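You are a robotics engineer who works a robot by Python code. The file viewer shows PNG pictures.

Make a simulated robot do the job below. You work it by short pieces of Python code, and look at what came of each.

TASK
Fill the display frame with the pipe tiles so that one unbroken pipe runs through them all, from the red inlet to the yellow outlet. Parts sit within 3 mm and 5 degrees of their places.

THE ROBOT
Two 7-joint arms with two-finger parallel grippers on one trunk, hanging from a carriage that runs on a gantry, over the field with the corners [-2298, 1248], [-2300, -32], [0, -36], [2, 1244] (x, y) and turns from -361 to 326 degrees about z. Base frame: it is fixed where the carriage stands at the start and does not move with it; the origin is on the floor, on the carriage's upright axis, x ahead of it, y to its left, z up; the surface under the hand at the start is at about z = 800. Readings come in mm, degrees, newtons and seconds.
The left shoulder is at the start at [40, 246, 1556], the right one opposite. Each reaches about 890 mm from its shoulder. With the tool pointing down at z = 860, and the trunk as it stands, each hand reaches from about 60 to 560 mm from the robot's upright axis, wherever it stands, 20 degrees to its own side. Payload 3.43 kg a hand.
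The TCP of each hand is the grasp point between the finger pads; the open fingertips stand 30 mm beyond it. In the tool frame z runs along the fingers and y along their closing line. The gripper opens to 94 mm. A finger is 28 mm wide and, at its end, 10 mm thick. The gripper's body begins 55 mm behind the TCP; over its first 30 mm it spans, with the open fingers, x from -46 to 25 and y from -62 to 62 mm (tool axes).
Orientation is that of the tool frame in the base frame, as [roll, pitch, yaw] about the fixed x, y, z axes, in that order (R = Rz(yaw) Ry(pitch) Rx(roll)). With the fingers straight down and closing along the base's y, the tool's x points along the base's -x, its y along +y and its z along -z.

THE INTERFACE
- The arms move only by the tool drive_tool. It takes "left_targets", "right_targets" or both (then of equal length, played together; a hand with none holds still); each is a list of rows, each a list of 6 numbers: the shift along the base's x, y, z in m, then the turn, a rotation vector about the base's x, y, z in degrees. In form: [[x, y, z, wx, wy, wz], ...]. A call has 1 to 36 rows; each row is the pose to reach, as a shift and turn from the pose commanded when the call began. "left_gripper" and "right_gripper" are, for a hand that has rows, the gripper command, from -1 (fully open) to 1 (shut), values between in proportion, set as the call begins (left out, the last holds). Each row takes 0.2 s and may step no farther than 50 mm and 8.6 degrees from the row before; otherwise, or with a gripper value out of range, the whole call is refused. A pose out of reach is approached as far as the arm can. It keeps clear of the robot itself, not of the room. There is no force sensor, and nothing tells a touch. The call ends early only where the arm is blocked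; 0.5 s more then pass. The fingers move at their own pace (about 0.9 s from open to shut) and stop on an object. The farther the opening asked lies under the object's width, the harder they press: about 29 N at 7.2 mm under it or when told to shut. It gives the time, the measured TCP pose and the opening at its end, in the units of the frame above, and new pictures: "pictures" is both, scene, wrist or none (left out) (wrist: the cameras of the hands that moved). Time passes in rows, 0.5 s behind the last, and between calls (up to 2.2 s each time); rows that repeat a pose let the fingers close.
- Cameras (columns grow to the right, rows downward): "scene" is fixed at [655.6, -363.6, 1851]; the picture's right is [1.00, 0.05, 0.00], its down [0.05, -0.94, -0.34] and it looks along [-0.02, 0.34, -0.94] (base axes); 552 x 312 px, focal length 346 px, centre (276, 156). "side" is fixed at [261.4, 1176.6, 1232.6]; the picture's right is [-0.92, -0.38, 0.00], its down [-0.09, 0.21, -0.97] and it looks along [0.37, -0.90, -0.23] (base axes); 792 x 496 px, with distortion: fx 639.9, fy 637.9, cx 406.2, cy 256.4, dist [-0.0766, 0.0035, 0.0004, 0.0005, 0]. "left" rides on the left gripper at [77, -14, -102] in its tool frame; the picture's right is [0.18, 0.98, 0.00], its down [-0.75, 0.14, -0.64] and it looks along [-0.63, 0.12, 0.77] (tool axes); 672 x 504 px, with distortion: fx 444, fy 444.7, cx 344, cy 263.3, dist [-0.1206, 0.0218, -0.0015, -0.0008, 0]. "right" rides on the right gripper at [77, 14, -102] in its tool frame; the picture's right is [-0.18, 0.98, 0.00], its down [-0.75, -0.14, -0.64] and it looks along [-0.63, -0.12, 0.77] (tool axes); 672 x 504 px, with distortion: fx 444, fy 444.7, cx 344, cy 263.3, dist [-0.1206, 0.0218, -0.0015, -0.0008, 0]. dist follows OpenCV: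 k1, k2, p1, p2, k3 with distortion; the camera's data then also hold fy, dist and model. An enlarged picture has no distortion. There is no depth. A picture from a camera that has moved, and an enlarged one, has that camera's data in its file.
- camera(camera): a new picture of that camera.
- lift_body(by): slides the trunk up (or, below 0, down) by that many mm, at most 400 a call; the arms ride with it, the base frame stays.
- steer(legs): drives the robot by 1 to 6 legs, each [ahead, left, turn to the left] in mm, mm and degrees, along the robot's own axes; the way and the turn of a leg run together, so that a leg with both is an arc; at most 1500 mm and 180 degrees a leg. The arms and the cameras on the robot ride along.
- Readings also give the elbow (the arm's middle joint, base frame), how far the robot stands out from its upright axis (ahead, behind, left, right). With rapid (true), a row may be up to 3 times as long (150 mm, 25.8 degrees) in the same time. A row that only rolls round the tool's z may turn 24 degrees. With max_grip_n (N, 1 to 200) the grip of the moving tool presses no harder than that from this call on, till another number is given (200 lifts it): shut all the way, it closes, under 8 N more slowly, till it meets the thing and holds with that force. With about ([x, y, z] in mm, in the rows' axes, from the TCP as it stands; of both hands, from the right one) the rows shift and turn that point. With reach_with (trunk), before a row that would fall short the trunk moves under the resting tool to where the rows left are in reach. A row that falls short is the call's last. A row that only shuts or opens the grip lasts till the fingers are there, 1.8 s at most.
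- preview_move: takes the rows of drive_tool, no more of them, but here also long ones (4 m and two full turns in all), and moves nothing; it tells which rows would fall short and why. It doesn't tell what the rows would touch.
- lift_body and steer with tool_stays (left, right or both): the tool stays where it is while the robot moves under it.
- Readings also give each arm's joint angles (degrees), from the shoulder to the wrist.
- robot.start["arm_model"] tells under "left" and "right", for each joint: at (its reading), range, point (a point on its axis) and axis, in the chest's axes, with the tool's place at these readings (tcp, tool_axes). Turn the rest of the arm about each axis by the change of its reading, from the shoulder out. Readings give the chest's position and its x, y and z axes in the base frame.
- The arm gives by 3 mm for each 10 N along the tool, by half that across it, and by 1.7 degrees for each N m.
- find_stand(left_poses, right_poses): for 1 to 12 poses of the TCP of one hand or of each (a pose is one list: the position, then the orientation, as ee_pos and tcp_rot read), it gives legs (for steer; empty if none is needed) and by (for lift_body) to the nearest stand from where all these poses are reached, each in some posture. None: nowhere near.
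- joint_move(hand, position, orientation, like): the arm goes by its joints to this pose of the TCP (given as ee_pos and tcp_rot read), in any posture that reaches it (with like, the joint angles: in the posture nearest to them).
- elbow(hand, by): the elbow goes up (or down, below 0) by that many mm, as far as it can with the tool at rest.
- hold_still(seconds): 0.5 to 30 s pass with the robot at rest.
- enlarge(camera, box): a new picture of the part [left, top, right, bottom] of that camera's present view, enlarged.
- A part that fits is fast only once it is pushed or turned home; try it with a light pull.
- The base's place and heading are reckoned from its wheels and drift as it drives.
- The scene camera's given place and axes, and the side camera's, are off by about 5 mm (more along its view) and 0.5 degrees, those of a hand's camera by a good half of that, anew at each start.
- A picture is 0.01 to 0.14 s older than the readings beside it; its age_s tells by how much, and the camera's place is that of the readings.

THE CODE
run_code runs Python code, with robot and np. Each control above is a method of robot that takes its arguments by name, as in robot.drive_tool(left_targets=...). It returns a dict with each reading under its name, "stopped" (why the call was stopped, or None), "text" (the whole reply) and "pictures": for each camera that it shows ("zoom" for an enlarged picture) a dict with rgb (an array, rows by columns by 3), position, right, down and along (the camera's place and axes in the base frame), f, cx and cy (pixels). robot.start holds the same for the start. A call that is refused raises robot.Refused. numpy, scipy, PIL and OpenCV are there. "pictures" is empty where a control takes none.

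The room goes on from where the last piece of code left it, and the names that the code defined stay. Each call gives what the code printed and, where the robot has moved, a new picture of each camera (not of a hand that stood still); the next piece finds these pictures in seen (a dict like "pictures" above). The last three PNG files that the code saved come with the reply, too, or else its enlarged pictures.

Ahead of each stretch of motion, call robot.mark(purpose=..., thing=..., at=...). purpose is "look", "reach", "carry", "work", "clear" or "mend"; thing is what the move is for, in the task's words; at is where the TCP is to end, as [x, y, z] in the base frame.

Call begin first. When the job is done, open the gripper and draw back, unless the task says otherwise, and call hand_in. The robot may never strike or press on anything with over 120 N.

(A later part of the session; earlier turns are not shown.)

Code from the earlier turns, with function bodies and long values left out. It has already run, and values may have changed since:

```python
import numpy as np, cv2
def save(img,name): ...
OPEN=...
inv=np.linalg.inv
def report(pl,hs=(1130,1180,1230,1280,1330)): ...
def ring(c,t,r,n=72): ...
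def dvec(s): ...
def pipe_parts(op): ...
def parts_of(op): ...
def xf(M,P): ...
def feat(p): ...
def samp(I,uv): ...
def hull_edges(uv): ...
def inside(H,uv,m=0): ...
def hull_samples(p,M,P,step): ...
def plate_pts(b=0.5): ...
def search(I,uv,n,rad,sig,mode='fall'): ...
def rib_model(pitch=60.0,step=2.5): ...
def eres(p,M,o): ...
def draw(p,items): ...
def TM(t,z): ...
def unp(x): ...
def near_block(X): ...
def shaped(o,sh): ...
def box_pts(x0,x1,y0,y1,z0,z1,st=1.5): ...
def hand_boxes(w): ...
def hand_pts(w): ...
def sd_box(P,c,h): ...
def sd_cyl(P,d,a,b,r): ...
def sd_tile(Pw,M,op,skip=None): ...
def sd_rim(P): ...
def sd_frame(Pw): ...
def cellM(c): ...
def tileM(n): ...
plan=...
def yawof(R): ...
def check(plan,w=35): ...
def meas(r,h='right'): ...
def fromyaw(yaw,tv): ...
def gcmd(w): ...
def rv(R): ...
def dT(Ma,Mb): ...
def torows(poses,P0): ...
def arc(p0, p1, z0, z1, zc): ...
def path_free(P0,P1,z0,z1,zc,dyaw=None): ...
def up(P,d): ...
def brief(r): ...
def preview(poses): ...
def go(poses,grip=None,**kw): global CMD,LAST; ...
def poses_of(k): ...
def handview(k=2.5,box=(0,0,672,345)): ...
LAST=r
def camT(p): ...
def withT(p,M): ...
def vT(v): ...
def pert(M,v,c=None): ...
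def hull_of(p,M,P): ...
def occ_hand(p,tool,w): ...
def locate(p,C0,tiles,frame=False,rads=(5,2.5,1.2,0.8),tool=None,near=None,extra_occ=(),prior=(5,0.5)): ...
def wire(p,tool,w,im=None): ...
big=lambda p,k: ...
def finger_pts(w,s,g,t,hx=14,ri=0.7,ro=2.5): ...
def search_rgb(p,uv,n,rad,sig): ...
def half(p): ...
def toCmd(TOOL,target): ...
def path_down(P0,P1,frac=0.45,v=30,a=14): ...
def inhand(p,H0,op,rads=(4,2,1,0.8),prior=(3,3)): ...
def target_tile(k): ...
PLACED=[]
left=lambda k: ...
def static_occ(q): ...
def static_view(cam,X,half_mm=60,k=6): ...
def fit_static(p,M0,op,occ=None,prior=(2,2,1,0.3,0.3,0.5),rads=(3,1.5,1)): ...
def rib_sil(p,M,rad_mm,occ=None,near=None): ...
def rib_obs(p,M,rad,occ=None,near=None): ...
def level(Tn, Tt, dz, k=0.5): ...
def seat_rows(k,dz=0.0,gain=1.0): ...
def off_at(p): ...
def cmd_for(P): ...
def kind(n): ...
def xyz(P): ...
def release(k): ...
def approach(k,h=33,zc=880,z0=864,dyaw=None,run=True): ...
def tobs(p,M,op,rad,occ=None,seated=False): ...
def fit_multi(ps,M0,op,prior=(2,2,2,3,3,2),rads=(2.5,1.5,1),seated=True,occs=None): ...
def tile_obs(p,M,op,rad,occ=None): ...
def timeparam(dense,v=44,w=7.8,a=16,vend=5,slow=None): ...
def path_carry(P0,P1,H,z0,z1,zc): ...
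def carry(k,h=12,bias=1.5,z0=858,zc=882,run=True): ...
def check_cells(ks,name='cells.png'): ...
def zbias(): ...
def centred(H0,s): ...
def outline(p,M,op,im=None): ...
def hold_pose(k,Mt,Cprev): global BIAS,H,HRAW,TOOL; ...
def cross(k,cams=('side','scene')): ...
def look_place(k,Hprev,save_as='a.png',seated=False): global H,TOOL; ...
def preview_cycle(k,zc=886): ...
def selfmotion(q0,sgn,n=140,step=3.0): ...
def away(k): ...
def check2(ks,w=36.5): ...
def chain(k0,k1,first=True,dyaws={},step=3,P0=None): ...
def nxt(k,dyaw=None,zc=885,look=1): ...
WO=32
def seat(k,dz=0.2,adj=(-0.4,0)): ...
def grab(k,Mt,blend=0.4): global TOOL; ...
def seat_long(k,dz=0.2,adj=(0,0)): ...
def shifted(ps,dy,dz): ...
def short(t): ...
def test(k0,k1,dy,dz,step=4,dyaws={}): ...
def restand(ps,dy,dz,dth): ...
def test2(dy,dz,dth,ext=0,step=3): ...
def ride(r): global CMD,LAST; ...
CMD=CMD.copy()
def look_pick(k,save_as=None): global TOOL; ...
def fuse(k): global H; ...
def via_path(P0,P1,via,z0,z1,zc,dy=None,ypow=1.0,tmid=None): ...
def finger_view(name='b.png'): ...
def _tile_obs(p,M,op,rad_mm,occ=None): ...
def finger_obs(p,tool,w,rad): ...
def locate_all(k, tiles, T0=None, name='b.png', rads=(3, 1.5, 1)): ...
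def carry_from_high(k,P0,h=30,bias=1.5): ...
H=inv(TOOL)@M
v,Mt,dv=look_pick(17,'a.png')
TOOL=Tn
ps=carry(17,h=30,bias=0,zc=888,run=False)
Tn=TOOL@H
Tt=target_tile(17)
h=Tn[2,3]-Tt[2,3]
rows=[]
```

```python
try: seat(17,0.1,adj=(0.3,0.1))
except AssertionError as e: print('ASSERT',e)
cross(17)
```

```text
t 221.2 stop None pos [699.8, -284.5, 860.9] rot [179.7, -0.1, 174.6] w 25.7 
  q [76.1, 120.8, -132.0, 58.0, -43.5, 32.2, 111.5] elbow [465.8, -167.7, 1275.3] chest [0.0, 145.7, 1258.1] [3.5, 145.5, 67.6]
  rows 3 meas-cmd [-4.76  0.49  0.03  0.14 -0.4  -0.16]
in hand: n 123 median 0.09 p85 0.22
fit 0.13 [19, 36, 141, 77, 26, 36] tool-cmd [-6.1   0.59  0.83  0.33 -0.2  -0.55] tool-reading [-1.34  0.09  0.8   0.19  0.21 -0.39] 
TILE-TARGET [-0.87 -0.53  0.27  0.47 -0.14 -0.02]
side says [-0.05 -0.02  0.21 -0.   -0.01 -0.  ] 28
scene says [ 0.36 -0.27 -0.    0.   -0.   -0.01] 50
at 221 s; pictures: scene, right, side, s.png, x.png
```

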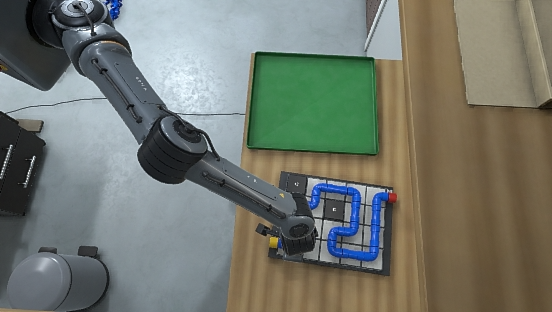

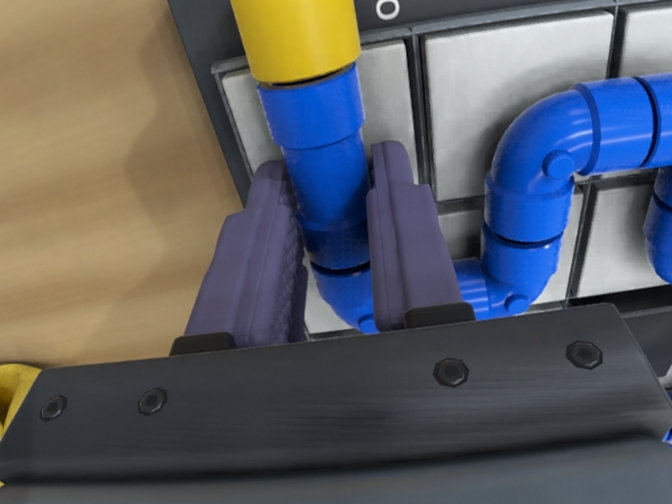

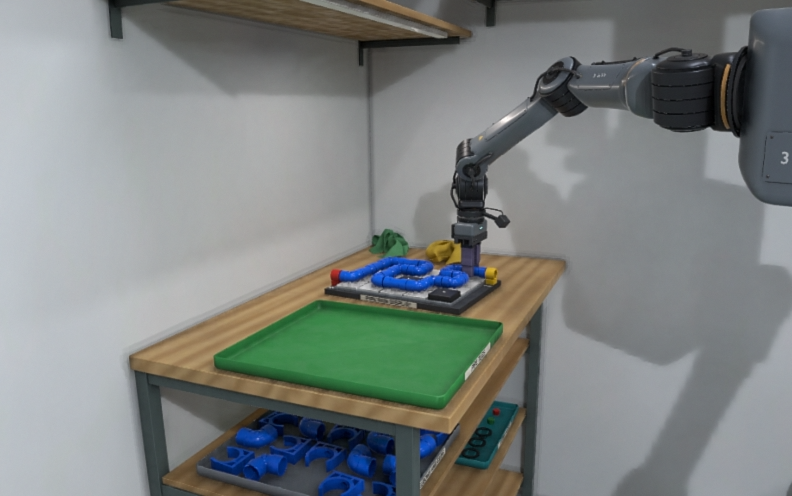

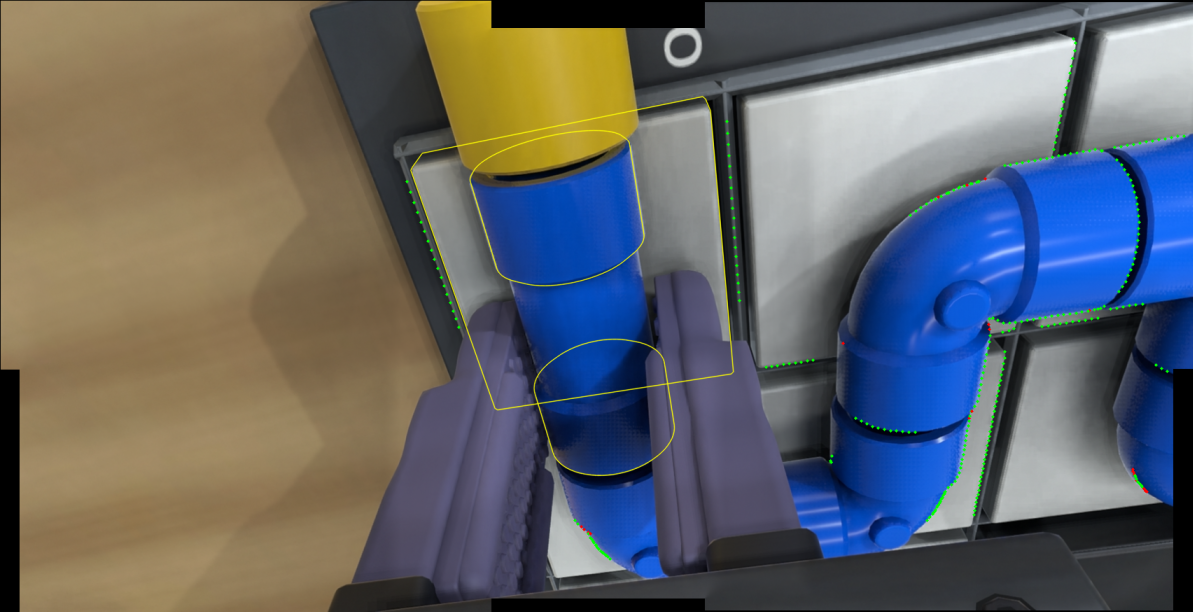

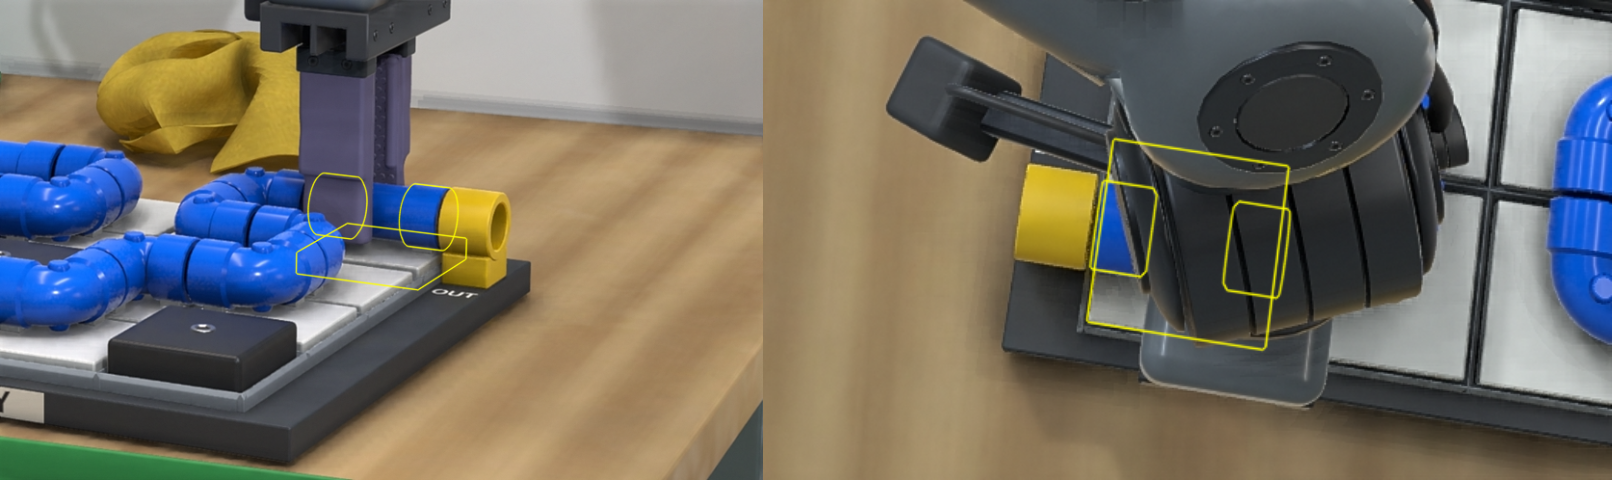

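```python
E=CMD.copy();E[:3,3]=[560,-150,1000]
r1=[CMD.copy(),up(CMD,15),up(CMD,40),up(CMD,55)]
r2=[]
for u in (0.08,0.24,0.43,0.62,0.8,0.94,1.0):
    P=r1[-1].copy();P[:3,3]+=u*(E[:3,3]-r1[-1][:3,3]);r2.append(P)
t=preview(r1+r2);print(t);assert 'every row is in reach' in t
robot.mark(purpose='clear',thing='the last pipe tile and the display frame',at=xyz(E))
go(r1,gcmd(WO));PLACED.append((target_tile(17),OPEN[17]))
go(r2,-1.0)
TOOL=meas(LAST)
m=check_cells(range(18))
s=robot.enlarge(camera='side',box=[305,225,525,335])['pictures']['zoom']['rgb'];save(s,'side.png')
```

```text
every row is in reach
t 223.0 stop None pos [700.2, -283.6, 918.5] rot [179.7, -0.1, 174.6] w 31.4 
  q [66.0, 124.9, -119.8, 63.2, -48.4, 33.1, 110.3] elbow [454.2, -177.3, 1310.5] chest [0.0, 145.6, 1258.1] [3.5, 145.5, 67.6]
  rows 4 meas-cmd [-4.36  1.39  2.63  0.14 -0.4  -0.16]
t 225.1 stop None pos [554.8, -148.2, 1000.7] rot [-179.9, -0.3, 174.6] w 93.7 
  q [17.2, 146.7, -107.2, 121.3, -8.2, 22.3, 145.6] elbow [405.0, -72.0, 1509.8] chest [-0.0, 145.2, 1259.6] [3.5, 145.5, 67.6]
  rows 7 meas-cmd [-5.2   1.8   0.7  -0.24 -0.17 -0.16]
cell (4, 0) dx dy dz [-0.25 -0.94  0.02] rot [0.53 0.3  0.67] [187, 107] 0.11
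cell (4, 1) dx dy dz [-0.13 -0.02 -0.05] rot [-0.03  0.79  0.31] [163, 43] 0.07
cell (4, 2) dx dy dz [ 0.11  0.13 -0.09] rot [-0.05  0.74  0.33] [174, 43] 0.08
cell (4, 3) dx dy dz [-0.09  0.42 -0.02] rot [-0.41  0.01 -0.31] [189, 46] 0.11
cell (3, 3) dx dy dz [0.38 0.11 0.04] rot [-0.54  0.11 -0.15] [175, 51] 0.07
cell (3, 0) dx dy dz [0.28 0.05 0.12] rot [-0.04  0.49 -0.1 ] [189, 146] 0.08
cell (2, 3) dx dy dz [ 0.57 -0.77  0.04] rot [-0.03  0.5  -0.05] [193, 122] 0.23
cell (2, 2) dx dy dz [ 0.38 -0.91  0.61] rot [0.54 1.17 0.29] [165, 21] 0.07
cell (3, 2) dx dy dz [-0.1   0.7  -2.23] rot [-1.58  0.32 -0.09] [176, 3] 0.09
cell (3, 1) dx dy dz [-0.66 -0.04 -0.  ] rot [0.01 1.   0.55] [165, 30] 0.14
cell (2, 0) dx dy dz [-0.75  0.15  0.09] rot [-0.57  0.08  0.19] [158, 69] 0.14
cell (1, 0) dx dy dz [ 0.09 -0.45  0.14] rot [0.39 0.64 0.15] [157, 76] 0.08
cell (1, 1) dx dy dz [-0.2  -0.27  0.33] rot [-1.47  0.5  -0.15] [178, 45] 0.14
cell (0, 1) dx dy dz [ 0.14 -0.7   0.11] rot [ 0.39 -0.31  0.13] [220, 30] 0.1
cell (0, 2) dx dy dz [-0.2   0.29 -0.55] rot [-0.97  0.18 -0.24] [215, 71] 0.13
cell (1, 2) dx dy dz [ 0.26 -0.86  0.27] rot [-0.09  0.04  0.53] [187, 56] 0.07
cell (1, 3) dx dy dz [ 0.45 -0.88 -0.07] rot [-0.4  -0.09 -0.03] [197, 46] 0.09
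cell (0, 3) dx dy dz [-0.51 -0.95  0.06] rot [-0.27  0.13  0.11] [236, 60] 0.08
at 225 s; pictures: scene, right, side, cells.png, side.png
```

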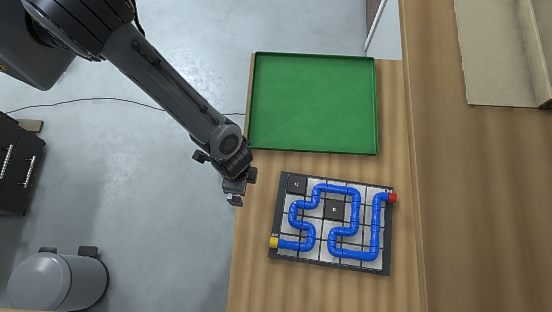

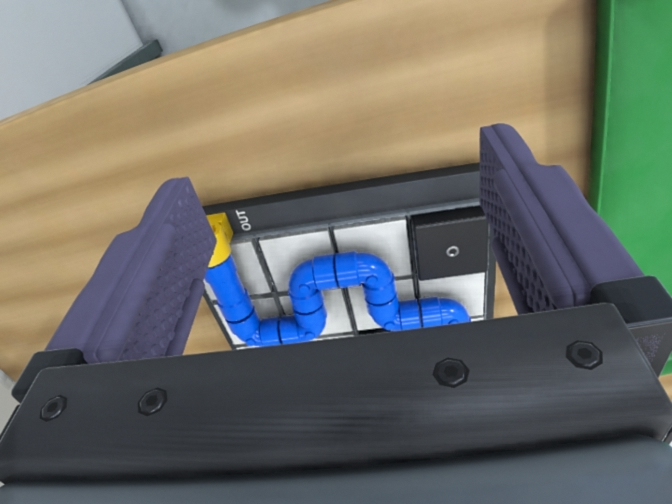

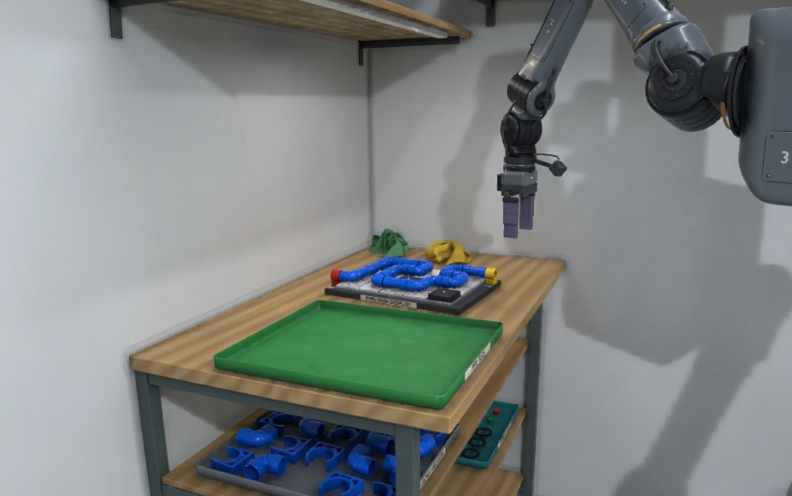

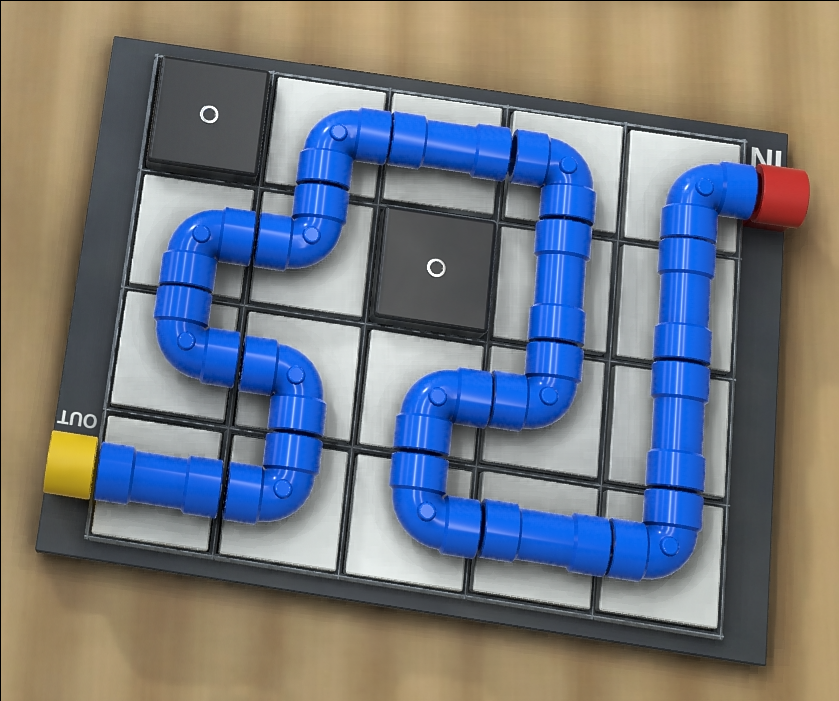

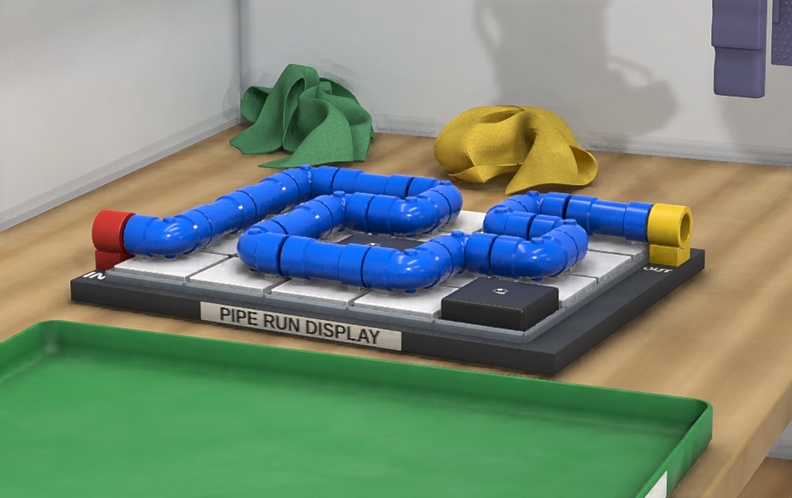

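```python
ims=[]
for k in (8,7):
    Tt=target_tile(k);op=OPEN[plan[k][0]];row=[]
    for cam in ('side','scene'):
        p=static_view(cam,Tt[:3,3]);im=outline(p,Tt,op);row.append(cv2.resize(im,(900,560)))
    ims.append(np.hstack(row))
save(np.vstack(ims),'v.png')
print(LAST['right_width'],LAST['left_width'],LAST['right_ee_pos'],LAST['left_ee_pos'])
```

```text
93.7 94.0 [554.8, -148.2, 1000.7] [22.2, 755.2, 818.3]
at 225 s; pictures: v.png
```

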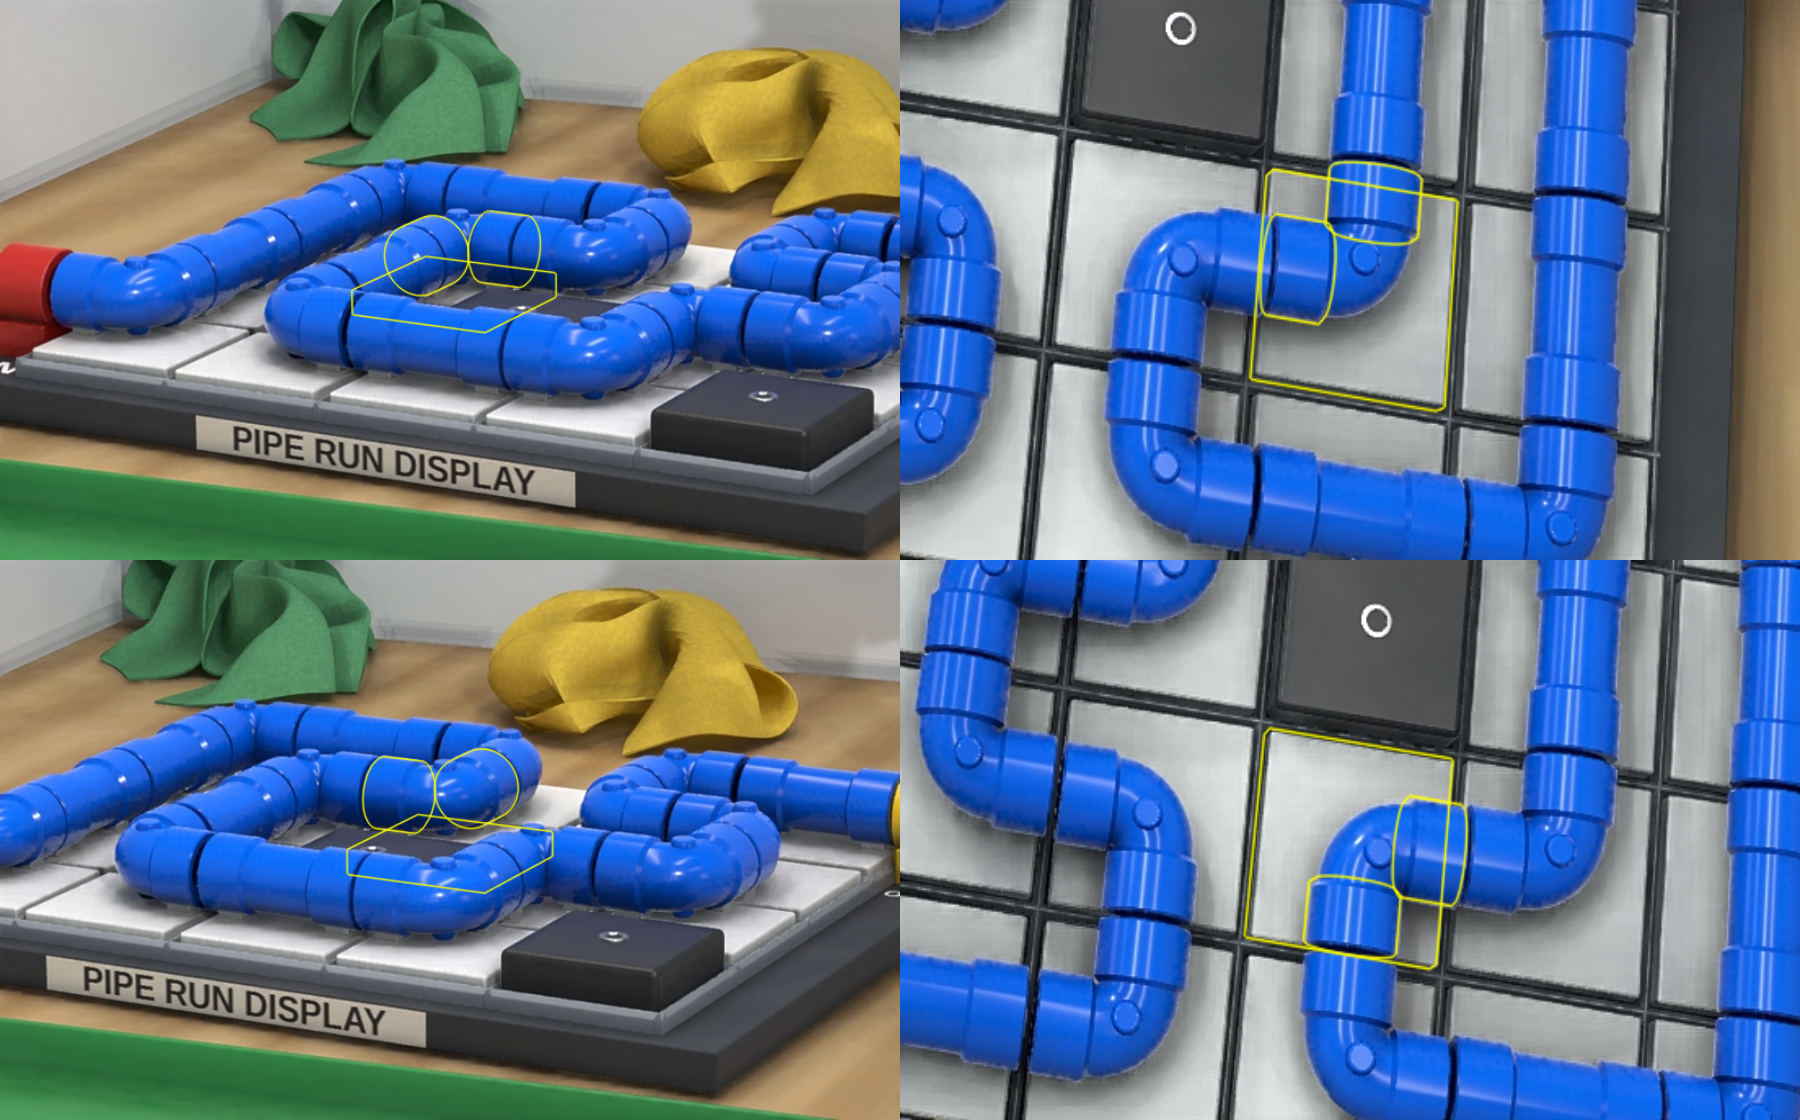

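Request:
hand_in()

```text
Handed in.
```

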